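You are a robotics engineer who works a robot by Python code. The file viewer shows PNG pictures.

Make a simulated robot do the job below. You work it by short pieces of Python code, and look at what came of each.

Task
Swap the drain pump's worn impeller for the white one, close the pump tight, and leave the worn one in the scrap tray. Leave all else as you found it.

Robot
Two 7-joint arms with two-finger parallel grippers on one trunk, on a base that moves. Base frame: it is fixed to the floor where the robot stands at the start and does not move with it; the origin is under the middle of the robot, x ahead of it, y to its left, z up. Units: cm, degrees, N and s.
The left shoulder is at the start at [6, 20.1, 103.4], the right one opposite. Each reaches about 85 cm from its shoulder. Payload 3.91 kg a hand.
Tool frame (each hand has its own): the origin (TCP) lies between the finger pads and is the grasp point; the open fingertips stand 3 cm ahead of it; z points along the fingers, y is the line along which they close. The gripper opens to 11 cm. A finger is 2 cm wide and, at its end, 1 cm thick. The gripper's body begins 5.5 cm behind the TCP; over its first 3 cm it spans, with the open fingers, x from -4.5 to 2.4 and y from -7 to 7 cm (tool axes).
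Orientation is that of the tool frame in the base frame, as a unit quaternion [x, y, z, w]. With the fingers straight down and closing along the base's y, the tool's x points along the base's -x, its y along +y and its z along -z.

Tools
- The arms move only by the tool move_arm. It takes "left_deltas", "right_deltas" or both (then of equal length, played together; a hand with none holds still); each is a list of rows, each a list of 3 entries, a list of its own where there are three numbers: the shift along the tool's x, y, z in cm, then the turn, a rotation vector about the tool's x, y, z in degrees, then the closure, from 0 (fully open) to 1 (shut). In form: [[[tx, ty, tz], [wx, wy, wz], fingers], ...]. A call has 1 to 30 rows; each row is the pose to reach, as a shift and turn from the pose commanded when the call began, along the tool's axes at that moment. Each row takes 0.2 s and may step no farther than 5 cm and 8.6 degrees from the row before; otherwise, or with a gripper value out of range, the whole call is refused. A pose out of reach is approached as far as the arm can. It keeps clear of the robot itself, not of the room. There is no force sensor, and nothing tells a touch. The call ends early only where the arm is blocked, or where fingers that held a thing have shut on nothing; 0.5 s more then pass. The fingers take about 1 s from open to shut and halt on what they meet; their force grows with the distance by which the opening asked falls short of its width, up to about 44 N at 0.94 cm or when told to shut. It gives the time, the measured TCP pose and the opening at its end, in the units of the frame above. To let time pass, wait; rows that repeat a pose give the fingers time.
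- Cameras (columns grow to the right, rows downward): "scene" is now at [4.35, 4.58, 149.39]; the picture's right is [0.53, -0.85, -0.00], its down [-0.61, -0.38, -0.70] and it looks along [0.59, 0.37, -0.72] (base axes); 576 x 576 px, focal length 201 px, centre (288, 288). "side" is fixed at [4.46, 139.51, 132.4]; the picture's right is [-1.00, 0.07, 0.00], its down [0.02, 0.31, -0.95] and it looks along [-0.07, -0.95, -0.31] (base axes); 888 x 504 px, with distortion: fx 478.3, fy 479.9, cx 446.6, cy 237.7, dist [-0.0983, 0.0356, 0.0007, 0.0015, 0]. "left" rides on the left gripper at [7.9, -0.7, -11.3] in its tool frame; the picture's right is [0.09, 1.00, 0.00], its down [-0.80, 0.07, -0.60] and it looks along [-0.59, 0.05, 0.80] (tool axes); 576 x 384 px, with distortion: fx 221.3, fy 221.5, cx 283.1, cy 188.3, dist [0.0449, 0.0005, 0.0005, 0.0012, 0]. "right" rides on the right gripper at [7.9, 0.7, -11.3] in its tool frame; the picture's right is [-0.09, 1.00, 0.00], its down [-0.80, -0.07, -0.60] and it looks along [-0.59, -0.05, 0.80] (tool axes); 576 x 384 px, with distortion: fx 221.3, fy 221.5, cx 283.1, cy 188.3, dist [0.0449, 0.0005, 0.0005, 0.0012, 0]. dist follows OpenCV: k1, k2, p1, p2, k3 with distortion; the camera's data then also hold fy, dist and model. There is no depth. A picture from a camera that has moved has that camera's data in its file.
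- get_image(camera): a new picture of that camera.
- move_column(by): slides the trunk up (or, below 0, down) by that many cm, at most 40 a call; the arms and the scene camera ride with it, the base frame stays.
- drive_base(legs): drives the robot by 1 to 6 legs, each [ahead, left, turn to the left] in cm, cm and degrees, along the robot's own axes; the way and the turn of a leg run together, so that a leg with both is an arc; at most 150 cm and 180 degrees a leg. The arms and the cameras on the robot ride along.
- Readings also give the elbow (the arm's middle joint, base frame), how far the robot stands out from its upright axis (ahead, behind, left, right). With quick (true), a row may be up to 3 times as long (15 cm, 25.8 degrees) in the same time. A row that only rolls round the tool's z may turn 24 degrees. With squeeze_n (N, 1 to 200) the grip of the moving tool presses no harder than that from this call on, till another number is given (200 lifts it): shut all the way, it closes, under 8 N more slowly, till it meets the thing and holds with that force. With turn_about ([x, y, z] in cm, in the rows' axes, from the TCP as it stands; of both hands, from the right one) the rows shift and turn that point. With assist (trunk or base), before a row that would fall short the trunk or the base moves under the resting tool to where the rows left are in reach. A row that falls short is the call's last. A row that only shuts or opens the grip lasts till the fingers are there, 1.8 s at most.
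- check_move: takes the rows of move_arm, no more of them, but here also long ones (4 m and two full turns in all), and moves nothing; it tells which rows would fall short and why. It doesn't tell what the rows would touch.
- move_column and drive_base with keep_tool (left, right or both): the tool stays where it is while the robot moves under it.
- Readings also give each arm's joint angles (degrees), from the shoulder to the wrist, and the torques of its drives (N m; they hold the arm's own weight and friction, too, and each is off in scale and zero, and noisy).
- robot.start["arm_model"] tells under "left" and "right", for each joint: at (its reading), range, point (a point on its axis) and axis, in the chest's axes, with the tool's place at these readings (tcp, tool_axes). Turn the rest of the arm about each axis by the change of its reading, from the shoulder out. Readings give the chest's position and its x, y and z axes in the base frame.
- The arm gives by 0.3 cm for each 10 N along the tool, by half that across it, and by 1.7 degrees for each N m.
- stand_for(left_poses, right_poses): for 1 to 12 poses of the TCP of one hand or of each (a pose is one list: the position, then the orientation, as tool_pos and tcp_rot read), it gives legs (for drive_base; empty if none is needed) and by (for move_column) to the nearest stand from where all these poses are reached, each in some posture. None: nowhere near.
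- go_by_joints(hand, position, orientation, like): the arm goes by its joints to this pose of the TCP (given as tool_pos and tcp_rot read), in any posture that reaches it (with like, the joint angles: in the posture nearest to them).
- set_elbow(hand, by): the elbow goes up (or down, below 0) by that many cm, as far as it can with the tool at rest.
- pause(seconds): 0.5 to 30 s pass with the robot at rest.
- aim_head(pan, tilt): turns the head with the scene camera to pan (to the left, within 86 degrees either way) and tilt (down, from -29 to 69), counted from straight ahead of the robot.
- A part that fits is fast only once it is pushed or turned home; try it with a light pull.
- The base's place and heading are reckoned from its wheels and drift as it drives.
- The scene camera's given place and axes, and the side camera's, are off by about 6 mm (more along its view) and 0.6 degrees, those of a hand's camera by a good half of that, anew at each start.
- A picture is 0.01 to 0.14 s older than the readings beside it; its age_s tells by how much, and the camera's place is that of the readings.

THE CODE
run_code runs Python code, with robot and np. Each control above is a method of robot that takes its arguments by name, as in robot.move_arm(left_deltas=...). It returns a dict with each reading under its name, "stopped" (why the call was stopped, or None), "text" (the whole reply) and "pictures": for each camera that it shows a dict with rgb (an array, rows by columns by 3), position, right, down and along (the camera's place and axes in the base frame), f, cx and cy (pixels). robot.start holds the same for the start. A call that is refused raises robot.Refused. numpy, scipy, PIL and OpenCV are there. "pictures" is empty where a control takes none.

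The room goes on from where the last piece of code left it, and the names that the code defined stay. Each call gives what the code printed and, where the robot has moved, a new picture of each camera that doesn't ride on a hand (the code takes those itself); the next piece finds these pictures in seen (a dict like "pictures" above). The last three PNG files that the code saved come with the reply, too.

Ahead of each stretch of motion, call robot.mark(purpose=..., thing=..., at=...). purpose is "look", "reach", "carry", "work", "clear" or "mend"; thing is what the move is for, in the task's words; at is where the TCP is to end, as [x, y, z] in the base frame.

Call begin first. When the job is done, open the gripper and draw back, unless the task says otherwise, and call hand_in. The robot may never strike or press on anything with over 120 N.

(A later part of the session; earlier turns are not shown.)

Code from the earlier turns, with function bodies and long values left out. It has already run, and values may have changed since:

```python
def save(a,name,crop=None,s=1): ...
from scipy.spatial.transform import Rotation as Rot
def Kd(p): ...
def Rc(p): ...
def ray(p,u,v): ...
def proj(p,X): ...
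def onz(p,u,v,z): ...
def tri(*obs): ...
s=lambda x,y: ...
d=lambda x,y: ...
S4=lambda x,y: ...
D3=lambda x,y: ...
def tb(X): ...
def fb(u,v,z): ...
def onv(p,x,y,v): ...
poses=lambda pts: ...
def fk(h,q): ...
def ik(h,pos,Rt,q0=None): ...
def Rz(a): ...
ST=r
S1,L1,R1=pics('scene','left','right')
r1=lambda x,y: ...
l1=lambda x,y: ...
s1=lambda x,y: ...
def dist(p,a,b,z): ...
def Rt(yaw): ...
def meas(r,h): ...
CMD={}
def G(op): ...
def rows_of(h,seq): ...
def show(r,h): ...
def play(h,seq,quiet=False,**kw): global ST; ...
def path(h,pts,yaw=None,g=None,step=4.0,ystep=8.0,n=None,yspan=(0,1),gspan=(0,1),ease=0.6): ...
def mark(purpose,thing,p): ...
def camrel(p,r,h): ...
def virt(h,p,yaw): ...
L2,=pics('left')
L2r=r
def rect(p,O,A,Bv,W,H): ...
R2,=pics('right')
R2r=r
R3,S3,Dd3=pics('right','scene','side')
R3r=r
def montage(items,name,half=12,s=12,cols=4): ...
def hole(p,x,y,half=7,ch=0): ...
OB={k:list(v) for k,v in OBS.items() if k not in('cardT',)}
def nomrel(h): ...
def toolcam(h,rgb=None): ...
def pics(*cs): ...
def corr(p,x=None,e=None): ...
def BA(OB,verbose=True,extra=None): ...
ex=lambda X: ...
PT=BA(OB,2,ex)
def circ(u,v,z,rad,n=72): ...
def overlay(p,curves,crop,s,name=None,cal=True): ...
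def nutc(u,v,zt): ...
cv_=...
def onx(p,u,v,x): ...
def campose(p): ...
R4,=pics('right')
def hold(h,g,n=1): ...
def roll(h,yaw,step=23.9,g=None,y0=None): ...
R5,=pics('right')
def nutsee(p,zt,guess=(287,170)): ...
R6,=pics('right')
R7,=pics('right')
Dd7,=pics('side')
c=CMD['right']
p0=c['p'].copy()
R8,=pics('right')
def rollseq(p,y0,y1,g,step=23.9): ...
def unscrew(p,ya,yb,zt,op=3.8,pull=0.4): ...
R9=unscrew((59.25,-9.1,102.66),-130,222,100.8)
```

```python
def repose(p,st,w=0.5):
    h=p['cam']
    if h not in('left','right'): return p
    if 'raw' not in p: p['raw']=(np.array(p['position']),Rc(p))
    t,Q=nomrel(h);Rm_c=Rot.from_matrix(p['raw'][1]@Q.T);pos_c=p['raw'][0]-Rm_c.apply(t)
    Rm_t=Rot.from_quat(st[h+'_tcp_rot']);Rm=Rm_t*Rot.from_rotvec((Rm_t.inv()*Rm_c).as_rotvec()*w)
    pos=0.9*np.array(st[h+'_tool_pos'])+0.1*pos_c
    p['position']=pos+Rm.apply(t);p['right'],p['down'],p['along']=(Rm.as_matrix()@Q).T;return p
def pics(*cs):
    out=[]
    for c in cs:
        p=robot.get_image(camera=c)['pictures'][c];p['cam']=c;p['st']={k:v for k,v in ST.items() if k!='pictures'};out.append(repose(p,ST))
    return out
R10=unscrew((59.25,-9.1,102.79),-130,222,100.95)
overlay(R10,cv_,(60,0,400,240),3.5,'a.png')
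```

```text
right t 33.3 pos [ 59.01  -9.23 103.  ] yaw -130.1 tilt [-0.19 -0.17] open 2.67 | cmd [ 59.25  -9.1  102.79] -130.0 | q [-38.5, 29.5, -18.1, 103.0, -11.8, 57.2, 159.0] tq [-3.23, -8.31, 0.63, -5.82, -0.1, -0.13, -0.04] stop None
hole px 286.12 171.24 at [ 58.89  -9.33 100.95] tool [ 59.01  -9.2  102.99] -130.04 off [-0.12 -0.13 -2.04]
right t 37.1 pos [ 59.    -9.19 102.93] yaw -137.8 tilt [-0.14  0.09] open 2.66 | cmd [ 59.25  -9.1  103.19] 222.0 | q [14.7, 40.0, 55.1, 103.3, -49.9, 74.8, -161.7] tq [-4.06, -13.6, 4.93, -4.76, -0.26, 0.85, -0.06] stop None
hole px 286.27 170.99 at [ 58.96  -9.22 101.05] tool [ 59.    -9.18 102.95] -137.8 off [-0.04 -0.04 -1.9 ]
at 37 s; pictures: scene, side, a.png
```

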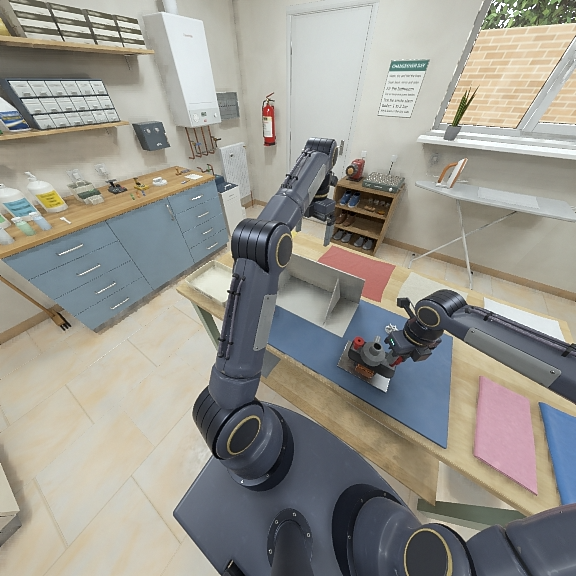

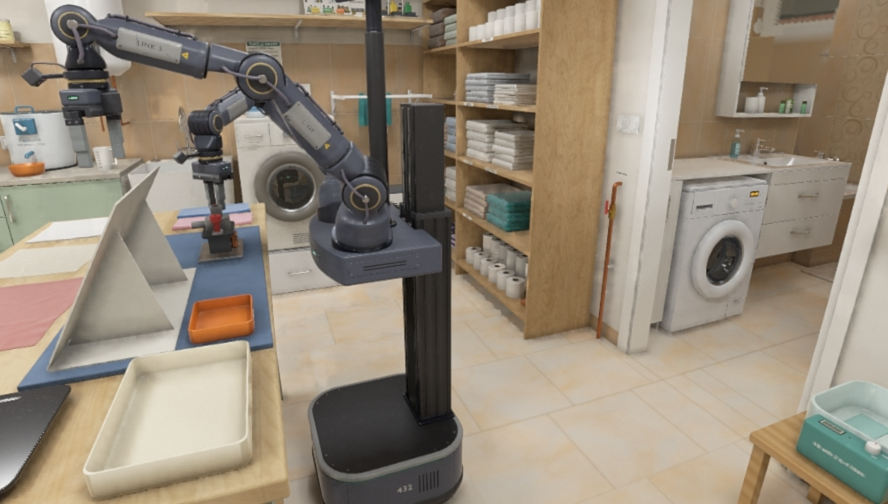

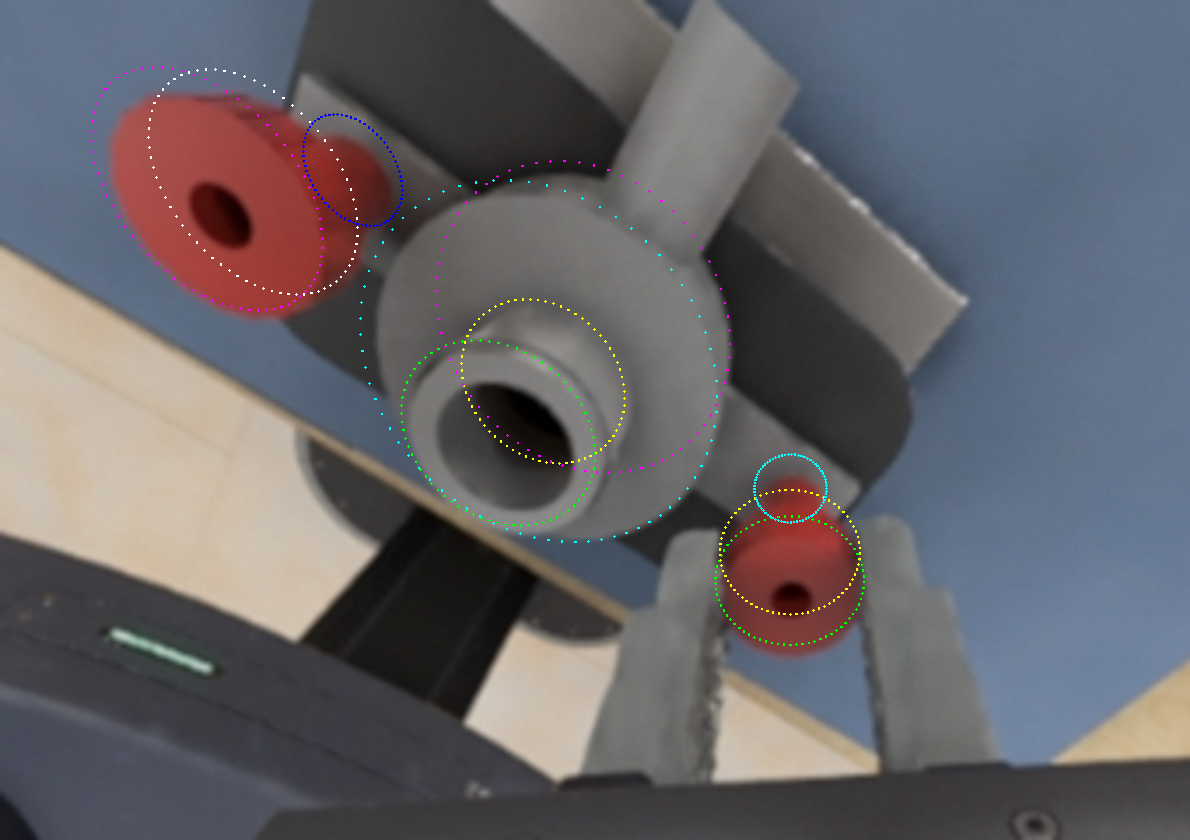

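```python
def repose(p,st,w=0.5):
    h=p['cam']
    if h not in('left','right'): return p
    if 'raw' not in p: p['raw']=(np.array(p['position']),Rc(p))
    t,Q=nomrel(h);Rm_c=Rot.from_matrix(p['raw'][1]@Q.T);pos_c=p['raw'][0]-Rm_c.apply(t)
    Rm_t=Rot.from_quat(st[h+'_tcp_rot']);Rm=Rm_t*Rot.from_rotvec((Rm_t.inv()*Rm_c).as_rotvec()*w)
    pos=0.5*np.array(st[h+'_tool_pos'])+0.5*pos_c
    p['position']=pos+Rm.apply(t);p['right'],p['down'],p['along']=(Rm.as_matrix()@Q).T;return p
for q in [R4,R5,R6,R7,R8,R9,R10]: repose(q,q['st'])
repose(R2,R2r);repose(R3,R3r);repose(L2,L2r)
it=[]
for q in [R5,R6,R7,R8,R9,R10]:
    g_=proj(corr(q),fb(*PT['nutL']))[0];o=hole(q,g_[0]+1,g_[1]+2,18);o=hole(q,o[1],o[2],18);it.append(o)
    cq=corr(q);o0,rr=ray(cq,o[1],o[2]);n=hole(q,286,170.5,11);o1,r2=ray(cq,n[1],n[2])
    # solve camera position from left nut (known) and right nut (known u,v)
    A=np.c_[tb(rr),-tb(r2),[0,0,1]];b=np.array([0,10.81,0]);sol=np.linalg.lstsq(A,b,rcond=None)[0]
    print(np.round(o[1:],2),np.round(g_,2),campose(q)[0],tb(onz(cq,o[1],o[2],100.7)),sol)
montage(it,'a.png',half=20,s=8,cols=3)
for i in range(3):
    r_=robot.get_image(camera='right');print(r_['pictures']['right']['position'],[k for k in r_])
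```

```text
[129.93  26.35] [133.53  24.41] [ 58.93  -9.07 102.68] [ 58.83   1.78 100.7 ] [15.05 15.49 -0.06]
[451.12  30.77] [448.72  33.22] [ 58.98  -9.02 102.66] [ 59.02   1.81 100.7 ] [15.23 15.45  0.02]
[118.03 135.27] [117.7  132.46] [ 58.89  -9.09 102.7 ] [ 58.84   1.72 100.7 ] [17.85 15.5   0.09]
[118.44  60.3 ] [120.94  57.88] [ 58.95  -9.07 102.74] [ 58.84   1.77 100.7 ] [15.83 15.56 -0.06]
[119.93  59.76] [121.26  56.08] [ 58.94  -9.15 102.95] [ 58.81   1.71 100.7 ] [15.96 15.55  0.12]
[123.46  61.56] [122.27  57.48] [ 59.01  -9.14 103.01] [ 58.87   1.61 100.7 ] [16.12 15.66  0.22]
[ 63.55  15.94 114.4 ] ['stopped', 'text', 'taken', 'pictures']
[ 63.55  15.94 114.4 ] ['stopped', 'text', 'taken', 'pictures']
[ 63.55  15.94 114.4 ] ['stopped', 'text', 'taken', 'pictures']
at 37 s; pictures: a.png
```

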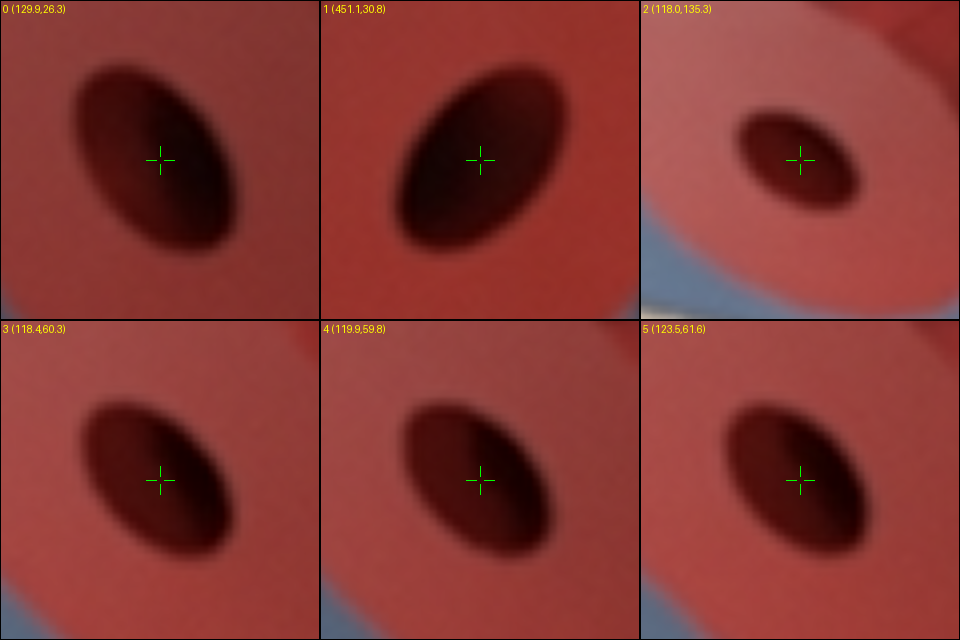

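```python
def rise(q):
    g_=proj(corr(q),fb(*PT['nutL']))[0];o=hole(q,g_[0],g_[1]+2,18);o=hole(q,o[1],o[2],18)
    cq=corr(q);o0,rr=ray(cq,o[1],o[2]);n=hole(q,286,170.5,11);o1,r2=ray(cq,n[1],n[2])
    sol=np.linalg.lstsq(np.c_[tb(rr),-tb(r2),[0,0,1]],np.array([0,10.81,0]),rcond=None)[0];print('left nut px',np.round(o[1:],2),'rise',sol[2])
R11=unscrew((59.25,-9.1,102.92),-130,222,101.1,pull=0.5);rise(R11)
overlay(R11,cv_,(60,0,400,240),3.5,'a.png')
```

```text
right t 41.9 pos [ 58.9   -9.11 103.06] yaw -130.1 tilt [-0.11 -0.03] open 2.61 | cmd [ 59.25  -9.1  102.92] -130.0 | q [-38.6, 29.2, -18.3, 103.3, -11.6, 56.9, 159.0] tq [-3.77, -9.42, 0.69, -5.88, -0.06, 0.01, -0.05] stop None
hole px 286.00 171.02 at [ 58.86  -9.17 101.1 ] tool [ 58.91  -9.12 103.  ] -130.13 off [-0.05 -0.04 -1.9 ]
right t 45.6 pos [ 58.87  -9.11 103.14] yaw -137.6 tilt [-0.22 -0.05] open 2.61 | cmd [ 59.25  -9.1  103.42] 222.0 | q [14.4, 39.7, 54.7, 103.2, -49.6, 74.7, -162.1] tq [-4.47, -14.01, 5.5, -6.09, -0.34, 0.43, -0.09] stop None
hole px 286.02 170.77 at [ 58.88  -9.15 101.2 ] tool [ 58.94  -9.12 103.14] -137.65 off [-0.06 -0.04 -1.94]
left nut px [123.26  59.43] rise 0.3761548566052144
at 46 s; pictures: scene, side, a.png
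```

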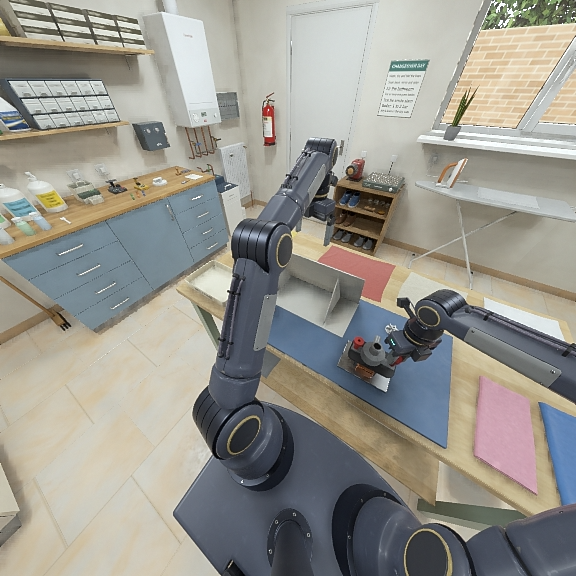

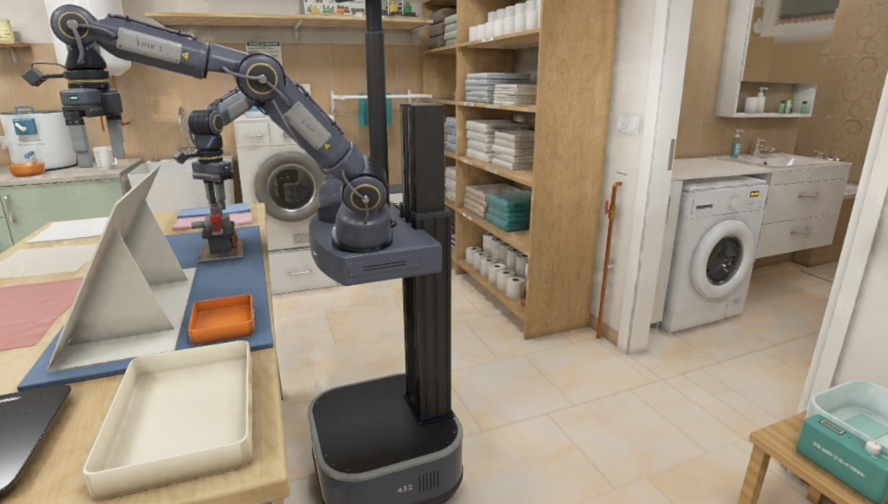

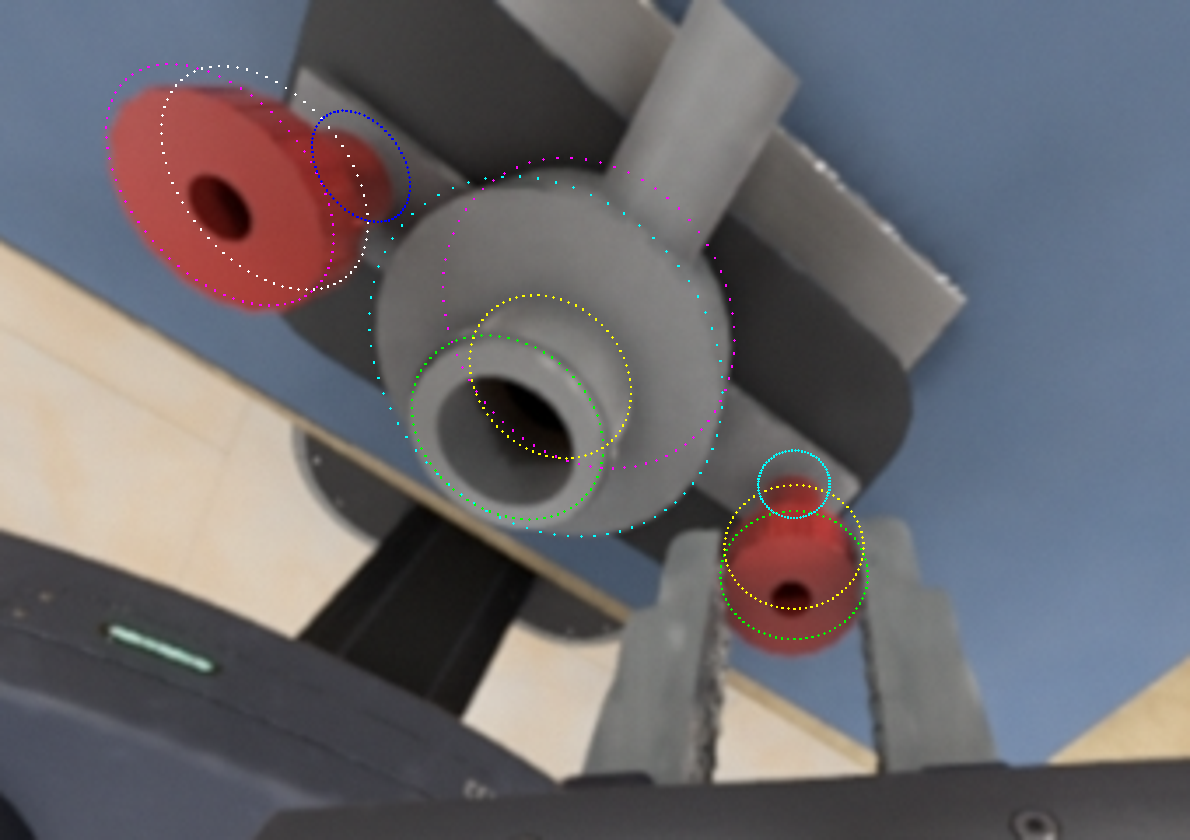

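```python
nR=4
def isfree(q):
    dz=CMD['right']['p'][2]-campose(q)[0][2];tq=ST['right_joint torques'][1];print('   lag %.2f tq %.2f'%(dz,tq));return dz<0.13 or tq>-12.7
for k in range(3):
    R12=unscrew((59.25,-9.1,102.54+0.125*nR),-130,222,100.71+0.125*nR,pull=0.5);nR+=1;rise(R12)
    if isfree(R12): break
print(nR)
overlay(R12,cv_,(60,0,400,240),3.5,'a.png')
```

```text
right t 50.3 pos [ 58.89  -9.1  103.16] yaw -129.9 tilt [-0.25  0.05] open 2.68 | cmd [ 59.25  -9.1  103.04] -130.0 | q [-37.7, 29.0, -17.2, 103.0, -12.1, 57.4, 159.0] tq [-2.97, -9.57, 0.15, -6.71, -0.44, -0.03, -0.08] stop None
hole px 286.02 171.10 at [ 58.82  -9.19 101.21] tool [ 58.92  -9.1  103.22] -129.86 off [-0.1  -0.09 -2.01]
right t 54.1 pos [ 59.14  -9.11 103.65] yaw -138.1 tilt [-0.36  0.04] open 2.68 | cmd [ 59.25  -9.1  103.54] 222.0 | q [14.4, 39.6, 55.0, 102.5, -49.2, 75.6, -162.2] tq [-4.31, -11.72, 4.24, -4.78, -0.29, 0.27, -0.04] stop None
hole px 286.19 170.90 at [ 58.85  -9.34 101.31] tool [ 59.1   -9.15 103.61] -138.02 off [-0.25 -0.19 -2.3 ]
left nut px [127.19  60.71] rise 0.6619787019204574
   lag -0.07 tq -11.72
5
at 54 s; pictures: scene, side, a.png
```

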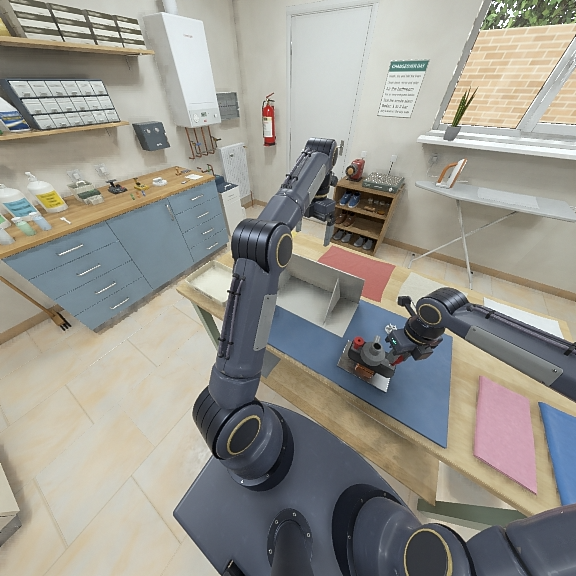

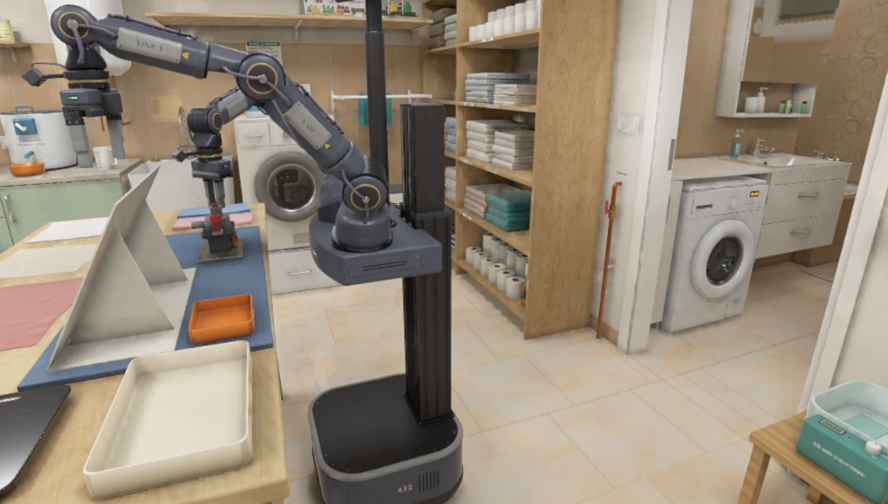

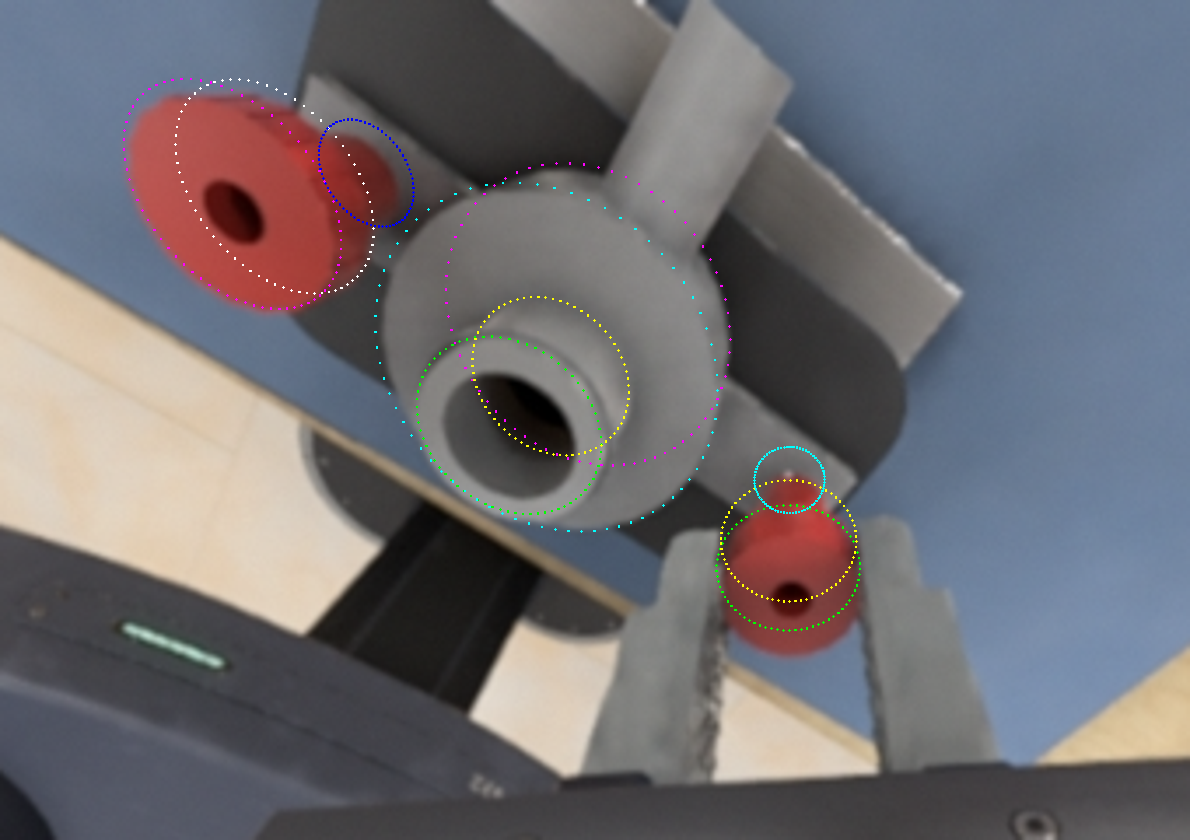

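```python
mark('carry','right thumb nut to the mat',(58,-19.5,95.3))
r=play('right',path('right',[(59.25,-9.1,104.3)],yaw=214,step=0.5))
q,=pics('right')
if CMD['right']['p'][2]-campose(q)[0][2]<0.25:
    r=play('right',path('right',[(59.25,-9.1,106.8)],yaw=198,step=1.5))
R13,Dd13,S13=pics('right','side','scene')
overlay(R13,[],(140,0,400,220),4.5,'a.png');save(Dd13['rgb'],'b.png',(180,160,260,255),9);save(S13['rgb'],'c.png',(340,310,440,400),9)
```

```text
right t 54.9 pos [ 59.04  -9.22 104.34] yaw -145.9 tilt [-0.21 -0.15] open 2.68 | cmd [ 59.25  -9.1  104.3 ] 214.0 | q [13.3, 37.9, 53.9, 102.1, -47.6, 75.6, -155.2] tq [-5.0, -11.18, 3.85, -4.68, 0.04, 0.11, 0.01] stop None
right t 55.6 pos [ 58.96  -9.11 106.78] yaw -162.0 tilt [-0.23 -0.11] open 2.68 | cmd [ 59.25  -9.1  106.8 ] 198.0 | q [11.0, 34.6, 52.0, 99.7, -43.4, 77.4, -142.0] tq [-4.96, -10.8, 3.71, -5.08, -0.03, 0.11, -0.04] stop None
at 56 s; pictures: scene, side, a.png, b.png, c.png
```

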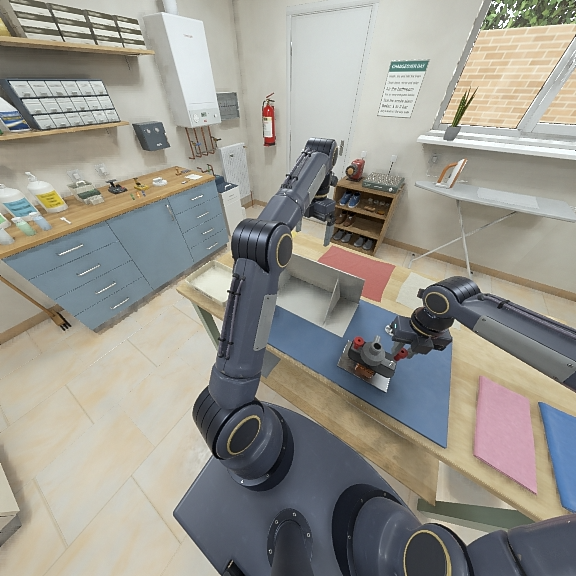

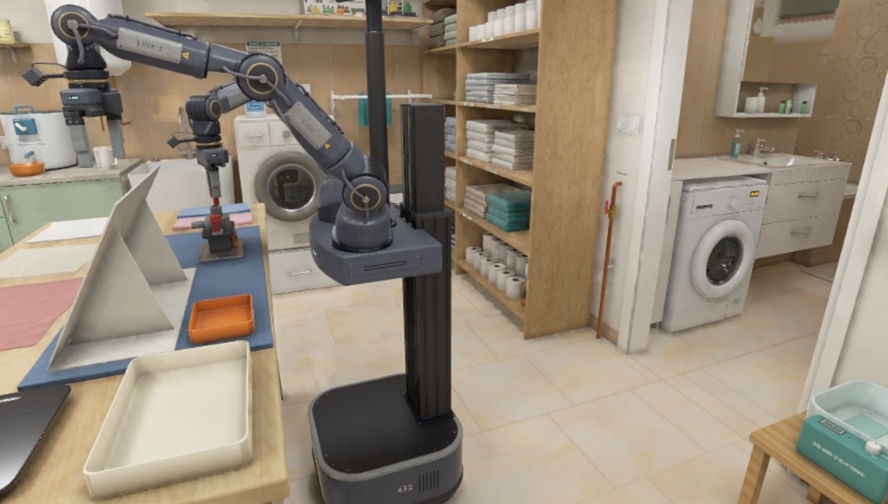

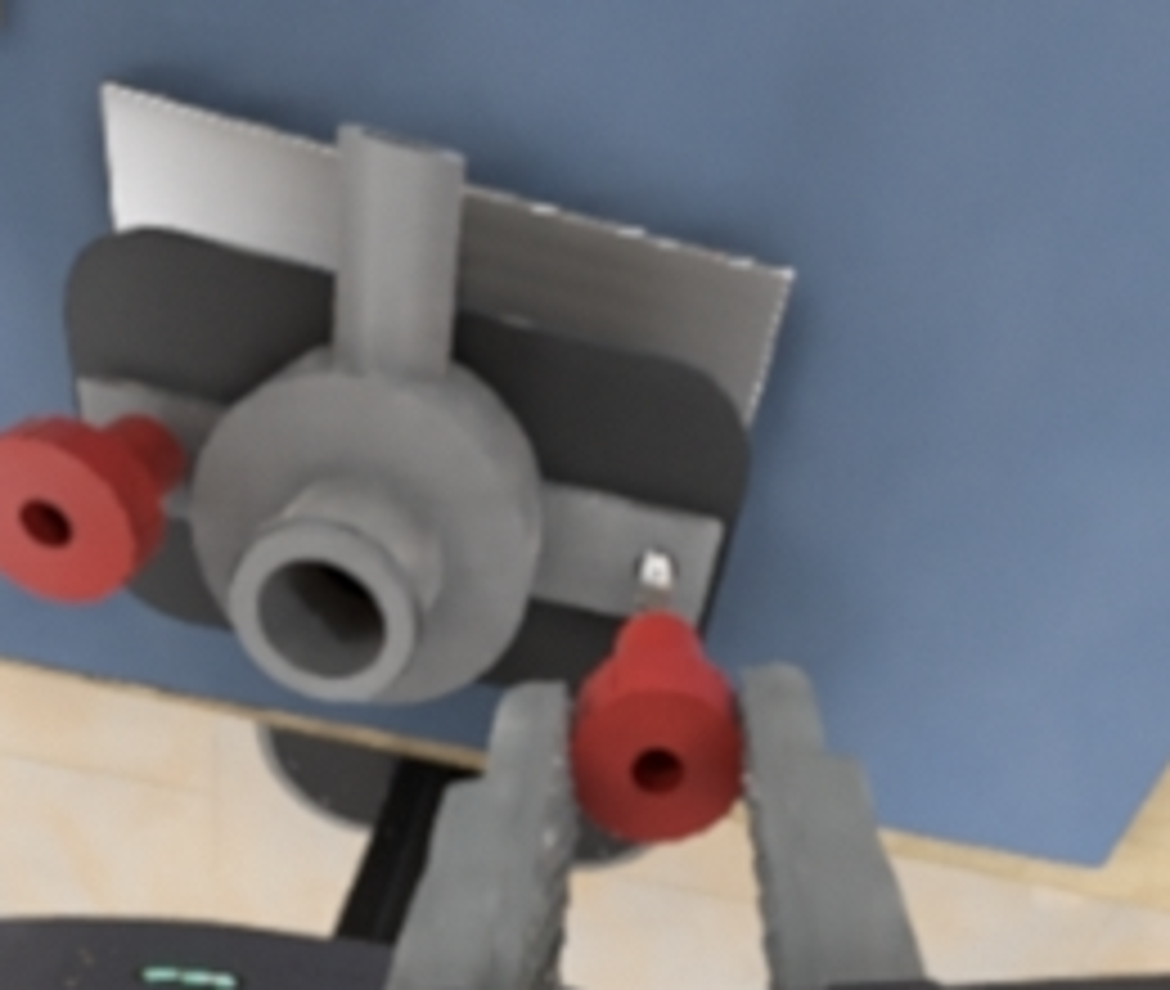

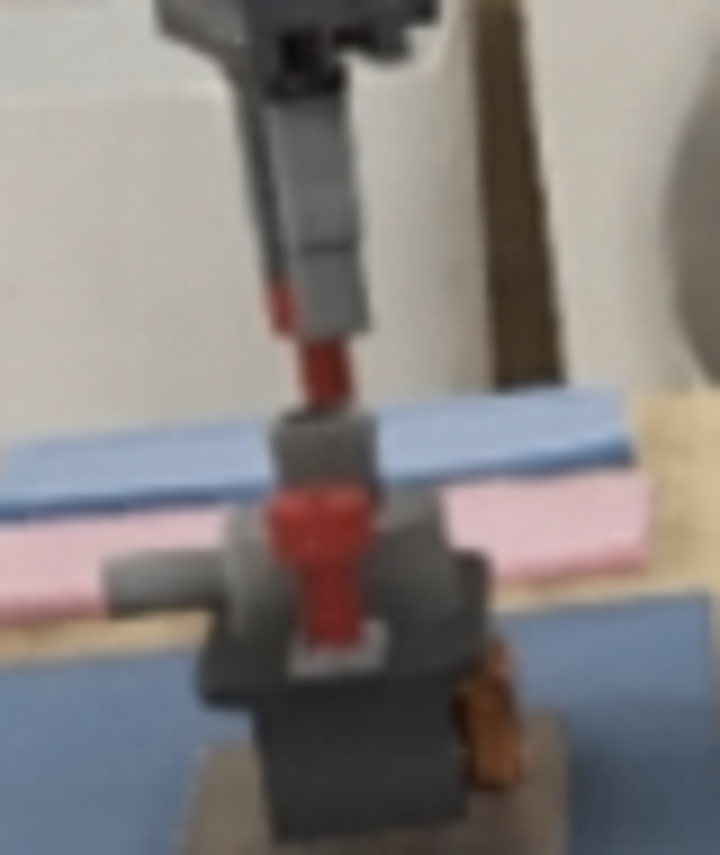

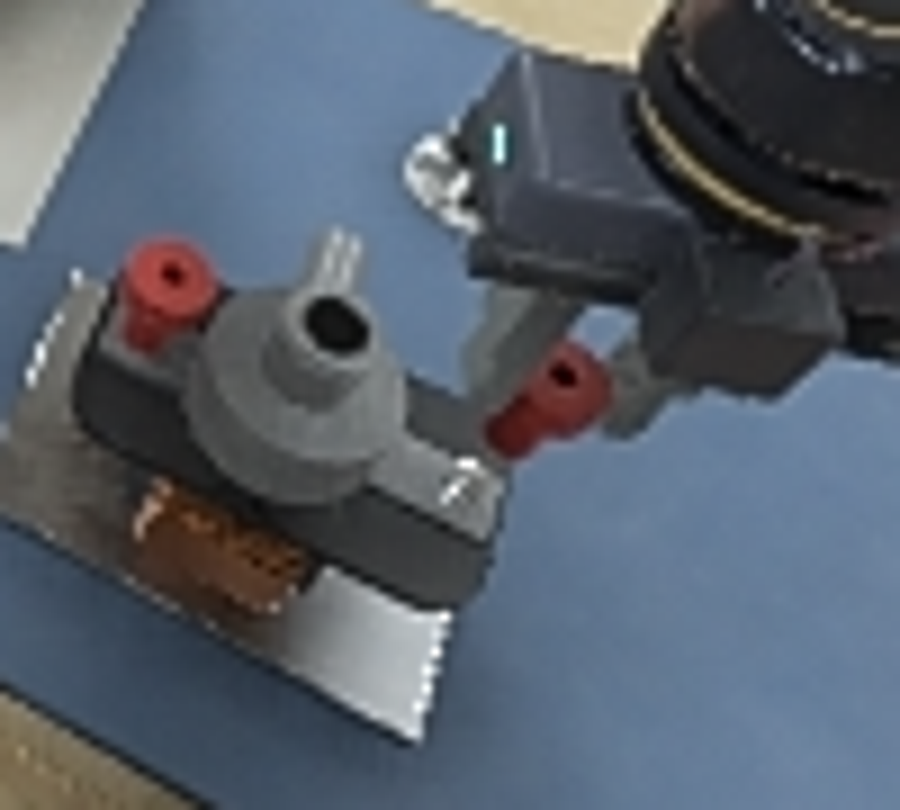

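```python
r13=lambda x,y:(R13,140+x/4.5,y/4.5)
r7=lambda x,y:(R7,60+x/3.5,y/3.5)
r12=lambda x,y:(R12,60+x/3.5,y/3.5)
r6=lambda x,y:(R6,200+x/4,y/4)
OB['nutR']+=[hole(R4,287.4,170.1,11),hole(R5,286,170.6,11)]
OB['nutL']+=[hole(R5,129.9,26.3,18),hole(R6,451.1,30.8,18),hole(R7,118,135.3,18),hole(R12,127.2,60.7,18),hole(*r13(45,523),12)]
g_=proj(corr(R4),fb(*PT['nutL']))[0];o=hole(R4,g_[0],g_[1]+2,18);OB['nutL'].append(hole(R4,o[1],o[2],18))
OB['pFL']+=[r13(102,83),r7(285,52)]
OB['pFR']=[r13(796,270),r7(917,231),r12(964,294),(R3,200+699/5,10+412/5),(R4,200+848/6,90+33/6)]
OB['pNR']+=[r6(136,380)]
OB['imp']+=[hole(*r6(761,849),5)]
OB['earFR']=[r13(723,520),r7(855,458),r12(857,474),(R4,200+646/6,90+318/6)]
OB['earFL']=[r13(77,377),r7(250,327),r12(310,73)]
OB['matNR']+=[r13(1104,868)]
OB['cardT']=[(S1,250+517/4.5,220+269/4.5),(L2,1029/2,334/2)]
ex=lambda X:np.r_[(X['nutR'][2]-X['nutL'][2])/.03,((X['nutR']+X['nutL'])/2-X['inlet'])[0]/.05,[(X[k][2]-X['pNL'][2])/.05 for k in('pNR','pFL','pFR')],[(X[k][2]-X['earNL'][2])/.05 for k in('earNR','earFL','earFR')]]
PT=BA(OB,1,ex)
montage(OB['earFR']+OB['earFL']+OB['matNR']+OB['cardT']+OB['pFR'][:3],'a.png',half=14,s=9,cols=5)
save(Dd13['rgb'],'b.png',(155,115,235,185),12)
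print(proj(Dd13,[R13['position'],ST['right_tool_pos']]))
```

```text
nutR [ 58.97  -9.07 100.85] [0.1 0.  0.3 0.1 0.1 0.1 0.1]
nutL [ 58.95   1.69 100.85] [0.6 0.3 0.4 0.1 0.2 0.2 0.4 0.2 0.1 0.1]
inlet [ 58.96  -3.29 102.22] [0.2 0.2 0.2 0.3 0.1]
imp [77.69 -7.96 91.34] [0.2 0.1 0.1 0.  0.1]
pNR [ 53.53 -11.2   90.12] [0.2 0.4 0.1 0.5 0.1]
pNL [53.55  4.71 90.1 ] [0.  0.3 0.2 0.1]
pFL [64.36  4.65 90.11] [0.6 0.2 0.5 0.2 0.2]
cardB [64.69  7.03 89.38] [0.1 0.1]
earNR [ 57.77 -10.34  96.32] [0.3 0.4 0.1]
earNL [57.77  2.99 96.29] [0.4 0.7 0.3]
matNR [ 48.6  -28.14  88.73] [0.4 0.1 0.5]
pFR [ 64.45 -11.21  90.1 ] [0.2 0.6 0.5 0.1 0.3]
earFR [ 60.23 -10.28  96.29] [0.4 0.4 0.2 0.6]
earFL [60.03  3.05 96.3 ] [0.1 0.3 0.2]
cardT [ 68.98   7.15 115.54] [0. 0.]
left [ 0.28 -0.11  0.25 -0.02  0.29 -0.35] [0.04 0.06 0.06 0.14 0.11 0.13]
right [-0.06 -0.2  -0.1   0.18 -0.63 -0.19] [0.04 0.04 0.05 0.11 0.12 0.13]
scene [-0.26 -0.27 -0.85 -0.01 -0.04  0.18] [0.3  0.32 0.35 0.28 0.28 0.22]
side [-0.  0. -0.  0. -0. -0.] [0.45 0.45 0.7  0.5  0.5  0.5 ]
sd first pt [0.02 0.03 0.06] cost 33.66515336199572
[[176.76 145.47]
 [214.72 184.52]]
at 56 s; pictures: a.png, b.png
```

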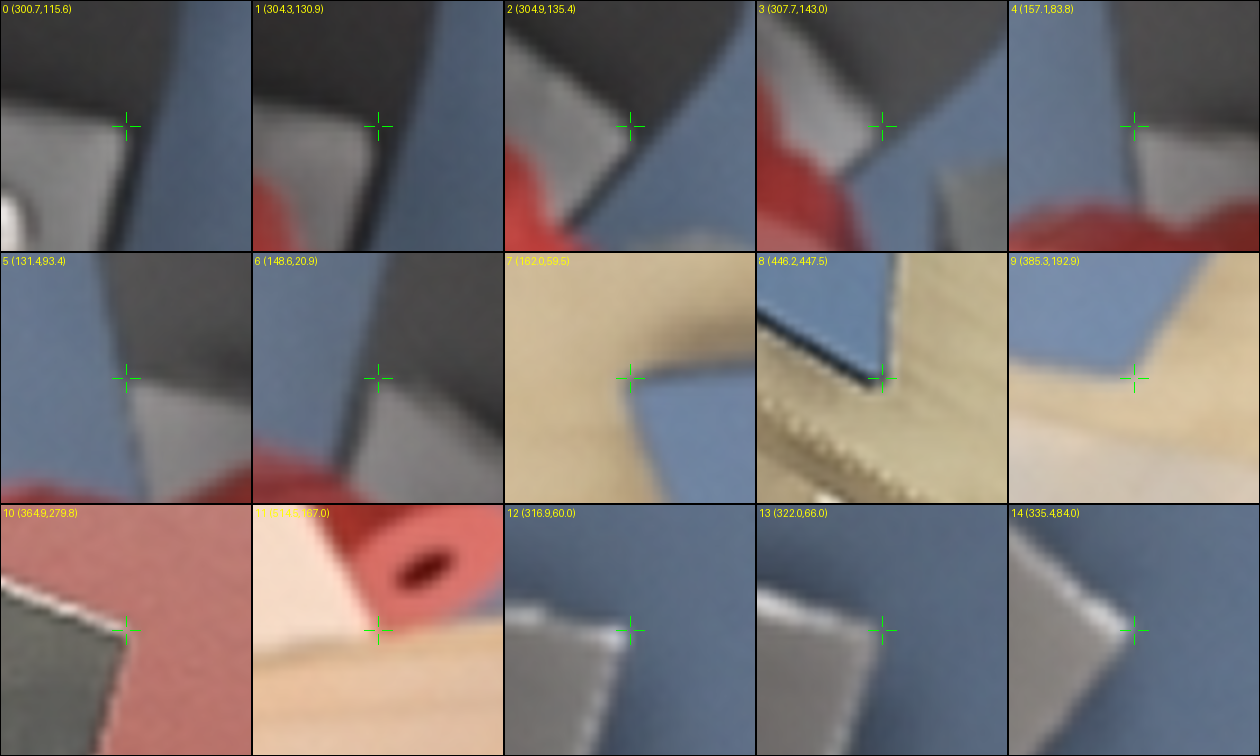

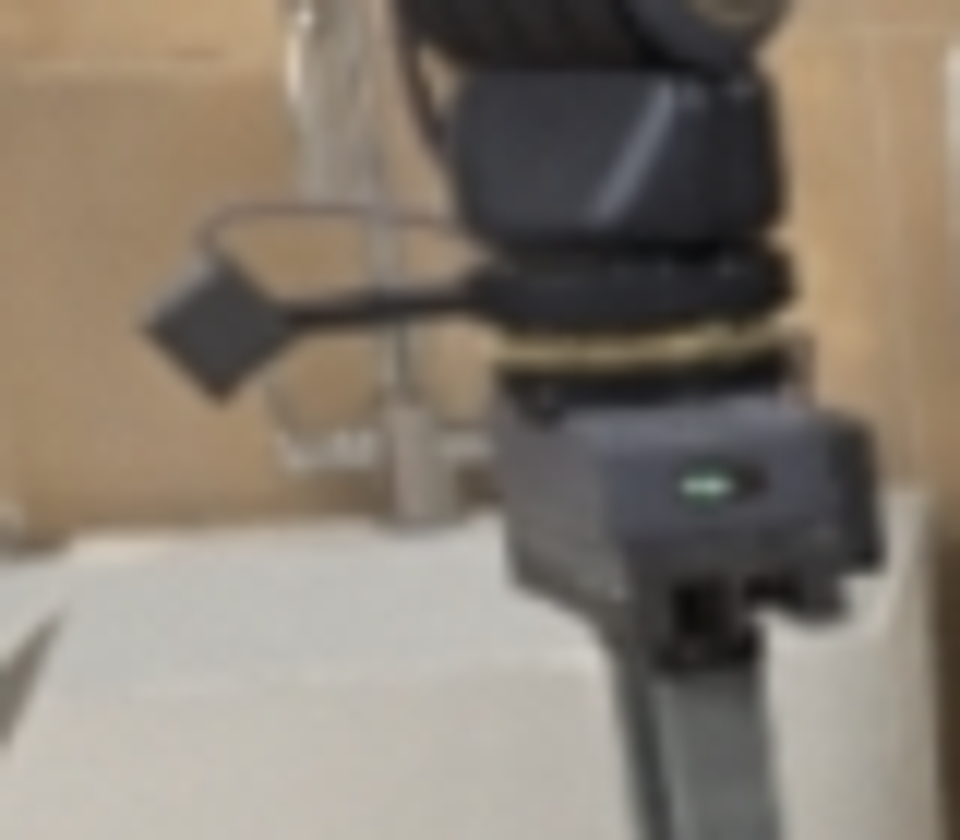

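```python
mark('carry','right thumb nut to the mat',(58,-19.5,95.5))
r=play('right',path('right',[(58.6,-15.5,106),(58.2,-19.5,101),(58.2,-19.5,96.1)],yaw=80,ystep=8.5,step=3))
q0,=pics('right');print(campose(q0))
t0=ST['right_joint torques'][1]
for z in [95.5,95.3,95.1,94.9]:
    r=play('right',[(np.array([58.2,-19.5,z]),80,1.0)])
    q,=pics('right');print(campose(q),hole(q,286,170.5,11)[1:])
    if ST['right_joint torques'][1]>t0+1.0 or campose(q)[0][2]-z>0.17: break
R14=q
overlay(R14,[],(140,60,460,240),3.5,'a.png')
```

```text
right t 58.9 pos [ 57.89 -19.61  96.25] yaw 79.8 tilt [-0.16  0.04] open 2.68 | cmd [ 58.2 -19.5  96.1] 80.0 | q [12.0, 28.2, 23.4, 113.7, -40.5, 51.5, -41.9] tq [-4.08, -11.16, 2.42, -4.33, 0.04, 0.14, -0.04] stop None
(array([ 57.94, -19.58,  96.23]), 79.9, array([-0.12,  0.07]))
right t 59.6 pos [ 57.96 -19.61  95.55] yaw 80.0 tilt [-0.26 -0.02] open 2.68 | cmd [ 58.2 -19.5  95.5] 80.0 | q [12.0, 29.0, 22.9, 113.9, -41.3, 50.6, -41.4] tq [-4.76, -10.19, 2.38, -3.66, -0.12, -0.01, 0.02] stop None
(array([ 57.98, -19.61,  95.53]), 80.02, array([-0.22,  0.05])) (np.float64(286.08880658975704), np.float64(171.33386864184584))
right t 60.1 pos [ 57.95 -19.7   95.39] yaw 80.0 tilt [-0.26 -0.02] open 2.68 | cmd [ 58.2 -19.5  95.3] 80.0 | q [12.0, 29.2, 22.8, 114.0, -41.5, 50.4, -41.4] tq [-4.02, -10.53, 2.59, -4.06, -0.06, -0.03, -0.05] stop None
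(array([ 57.92, -19.64,  95.41]), 79.98, array([-0.25,  0.05])) (np.float64(286.07521260739964), np.float64(171.33610599684377))
right t 60.8 pos [ 58.05 -19.52  95.12] yaw 80.0 tilt [-0.26 -0.02] open 2.68 | cmd [ 58.2 -19.5  95.1] 80.0 | q [11.8, 29.6, 22.6, 114.0, -41.8, 50.0, -41.0] tq [-4.47, -10.92, 2.66, -4.02, -0.06, 0.04, -0.01] stop None
(array([ 58.01, -19.51,  95.1 ]), 80.03, array([-0.2 ,  0.04])) (np.float64(286.06646341463414), np.float64(171.33257839721256))
right t 61.5 pos [ 57.88 -19.5   95.06] yaw 80.0 tilt [-0.22  0.14] open 2.68 | cmd [ 58.2 -19.5  94.9] 80.0 | q [13.2, 29.9, 24.3, 114.1, -42.7, 50.4, -40.3] tq [-3.68, -10.23, 2.21, -3.81, -0.15, 0.05, -0.04] stop None
(array([ 57.99, -19.5 ,  95.07]), 79.97, array([-0.17,  0.17])) (np.float64(286.0676683531054), np.float64(171.34265963014656))
at 61 s; pictures: scene, side, a.png
```

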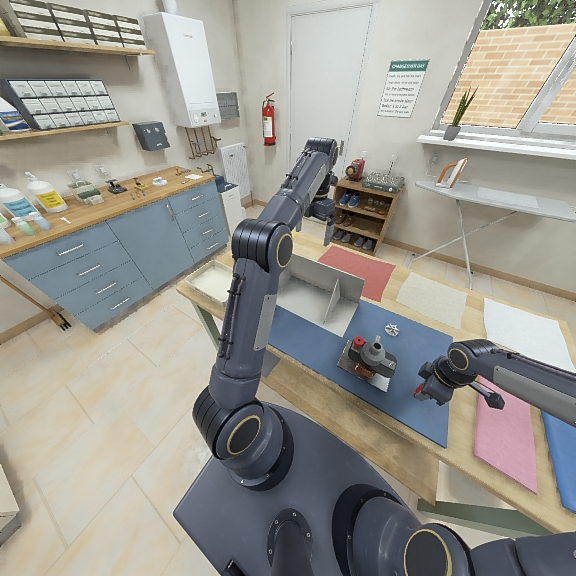

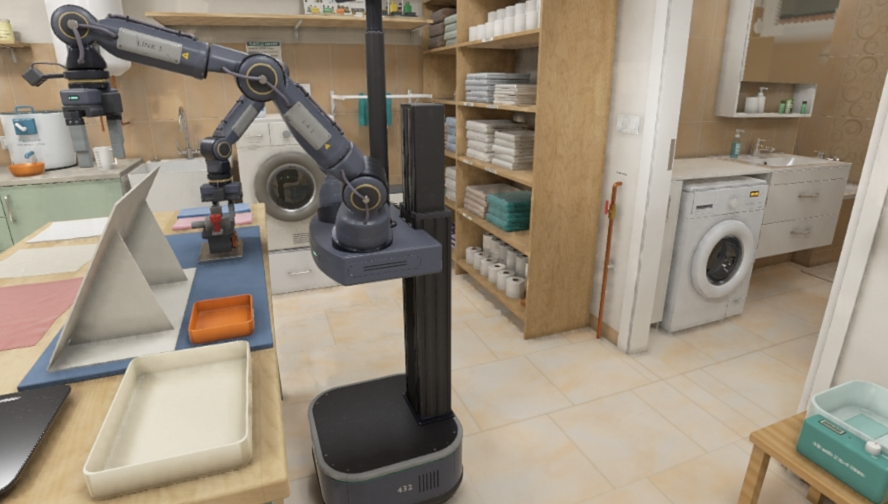

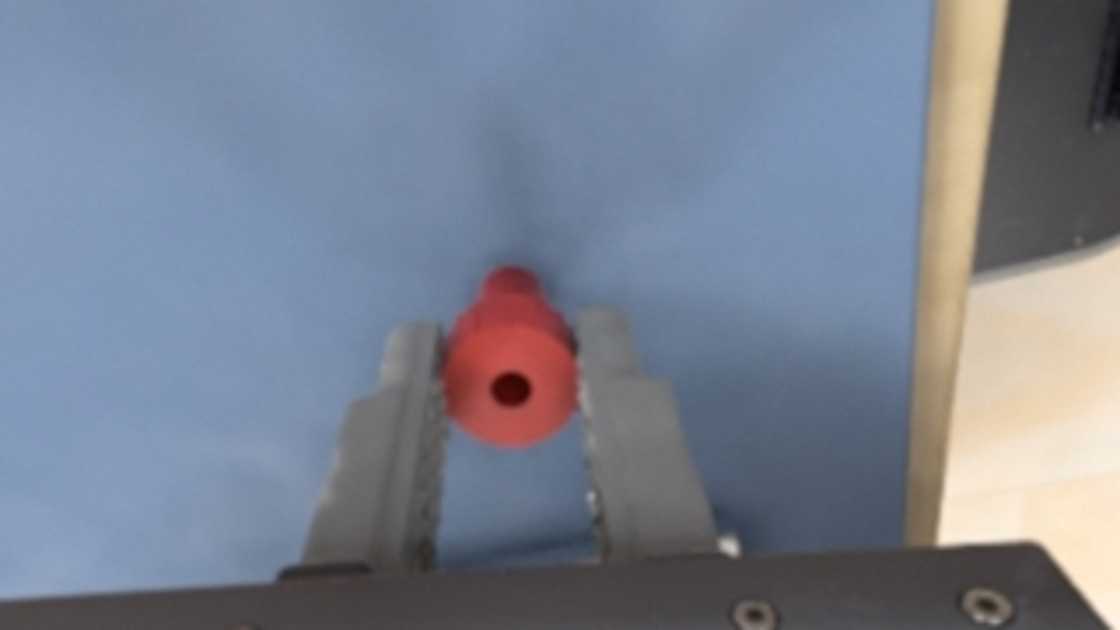

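```python
r=play('right',[(np.array([58.2,-19.5,94.65]),80,1.0)])
R15,S15=pics('right','scene');print(campose(R15),hole(R15,286,170.5,11)[1:])
save(S15['rgb'],'a.png',(380,360,460,430),10)
```

```text
right t 62.0 pos [ 57.87 -19.5   95.06] yaw 80.0 tilt [-0.22  0.14] open 2.68 | cmd [ 58.2  -19.5   94.65] 80.0 | q [13.2, 30.0, 24.2, 114.0, -42.8, 50.4, -40.3] tq [-3.46, -7.45, 0.81, -2.94, -0.37, -0.2, 0.03] stop None
(array([ 57.98, -19.49,  95.07]), 79.97, array([-0.15,  0.16])) (np.float64(286.07694074916856), np.float64(171.34004682303518))
at 62 s; pictures: scene, side, a.png
```

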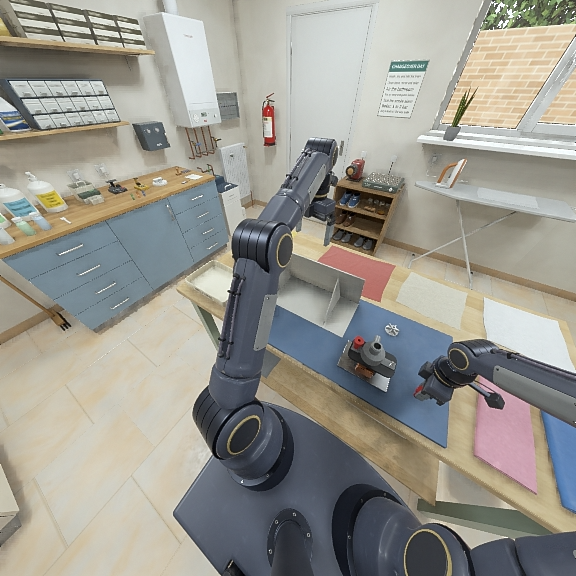

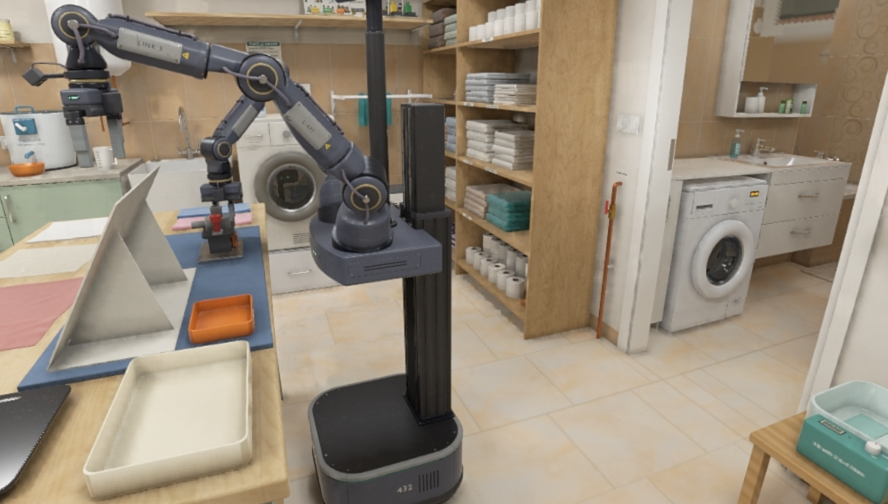

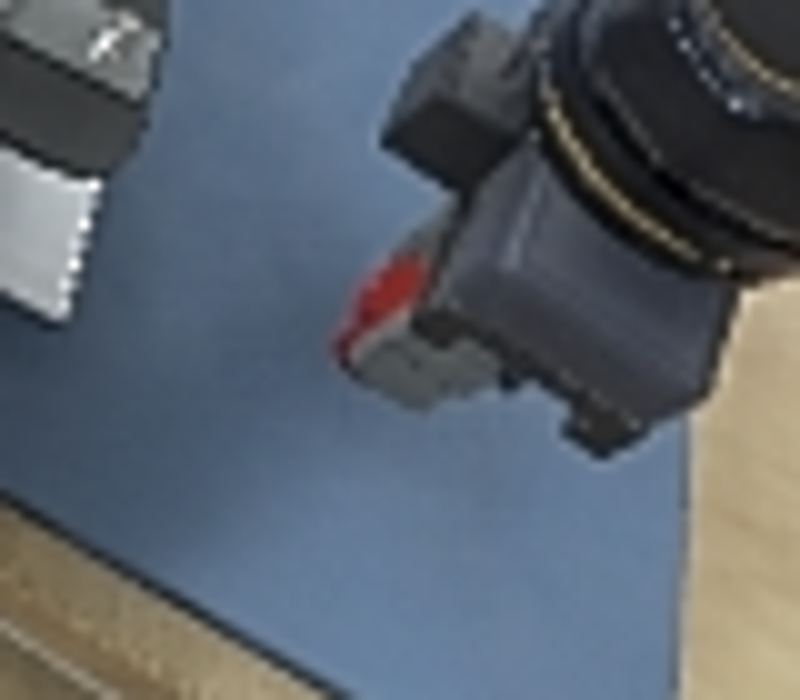

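```python
mark('clear','right thumb nut',(58,-19.5,98.5))
p=np.array([58.2,-19.48,94.93])
r=play('right',[(p,80,1.0),(p,80,G(4.5))]+[(p+[0,0,1.0],80,G(4.5)),(p+[0,0,3.2],74,G(4.5))])
R16,=pics('right')
mark('reach','left thumb nut of the pump',(58.96,1.69,102.7))
r=play('right',path('right',[(58.3,-17.5,105),(58.8,-9,107.3),(59.2,1.72,106.6)],yaw=-112,g=G(3.8),ystep=8.5,step=3,ease=0.3))
R17,=pics('right');print(campose(R17))
g_=proj(corr(R17),fb(*PT['nutL']))[0];nutsee(R17,100.85,g_)
overlay(R16,[],(140,60,460,240),3.5,'a.png');overlay(R17,nutc(58.95,1.69,100.85),(0,0,576,240),2,'b.png')
```

```text
right t 63.7 pos [ 57.87 -19.5   98.11] yaw 73.9 tilt [-0.31  0.09] open 4.47 | cmd [ 58.2  -19.48  98.13] 74.0 | q [12.2, 26.0, 25.2, 112.3, -38.0, 54.9, -37.5] tq [-3.61, -10.88, 2.56, -4.28, 0.07, 0.13, -0.06] stop None
right t 68.5 pos [ 59.16   1.86 106.69] yaw -112.4 tilt [-0.15  0.06] open 3.85 | cmd [ 59.2    1.72 106.6 ] -112.0 | q [-38.6, 36.4, -1.2, 89.5, -16.2, 67.6, 157.6] tq [-4.33, -12.0, 1.33, -5.64, 0.0, -0.07, -0.01] stop None
(array([ 59.13,   1.77, 106.68]), -112.28, array([-0.24, -0.01]))
hole px 285.47 146.15 at [ 59.03   1.76 100.85] tool [ 59.13   1.77 106.68] -112.28 off [-0.09 -0.01 -5.83]
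at 69 s; pictures: scene, side, a.png, b.png
```

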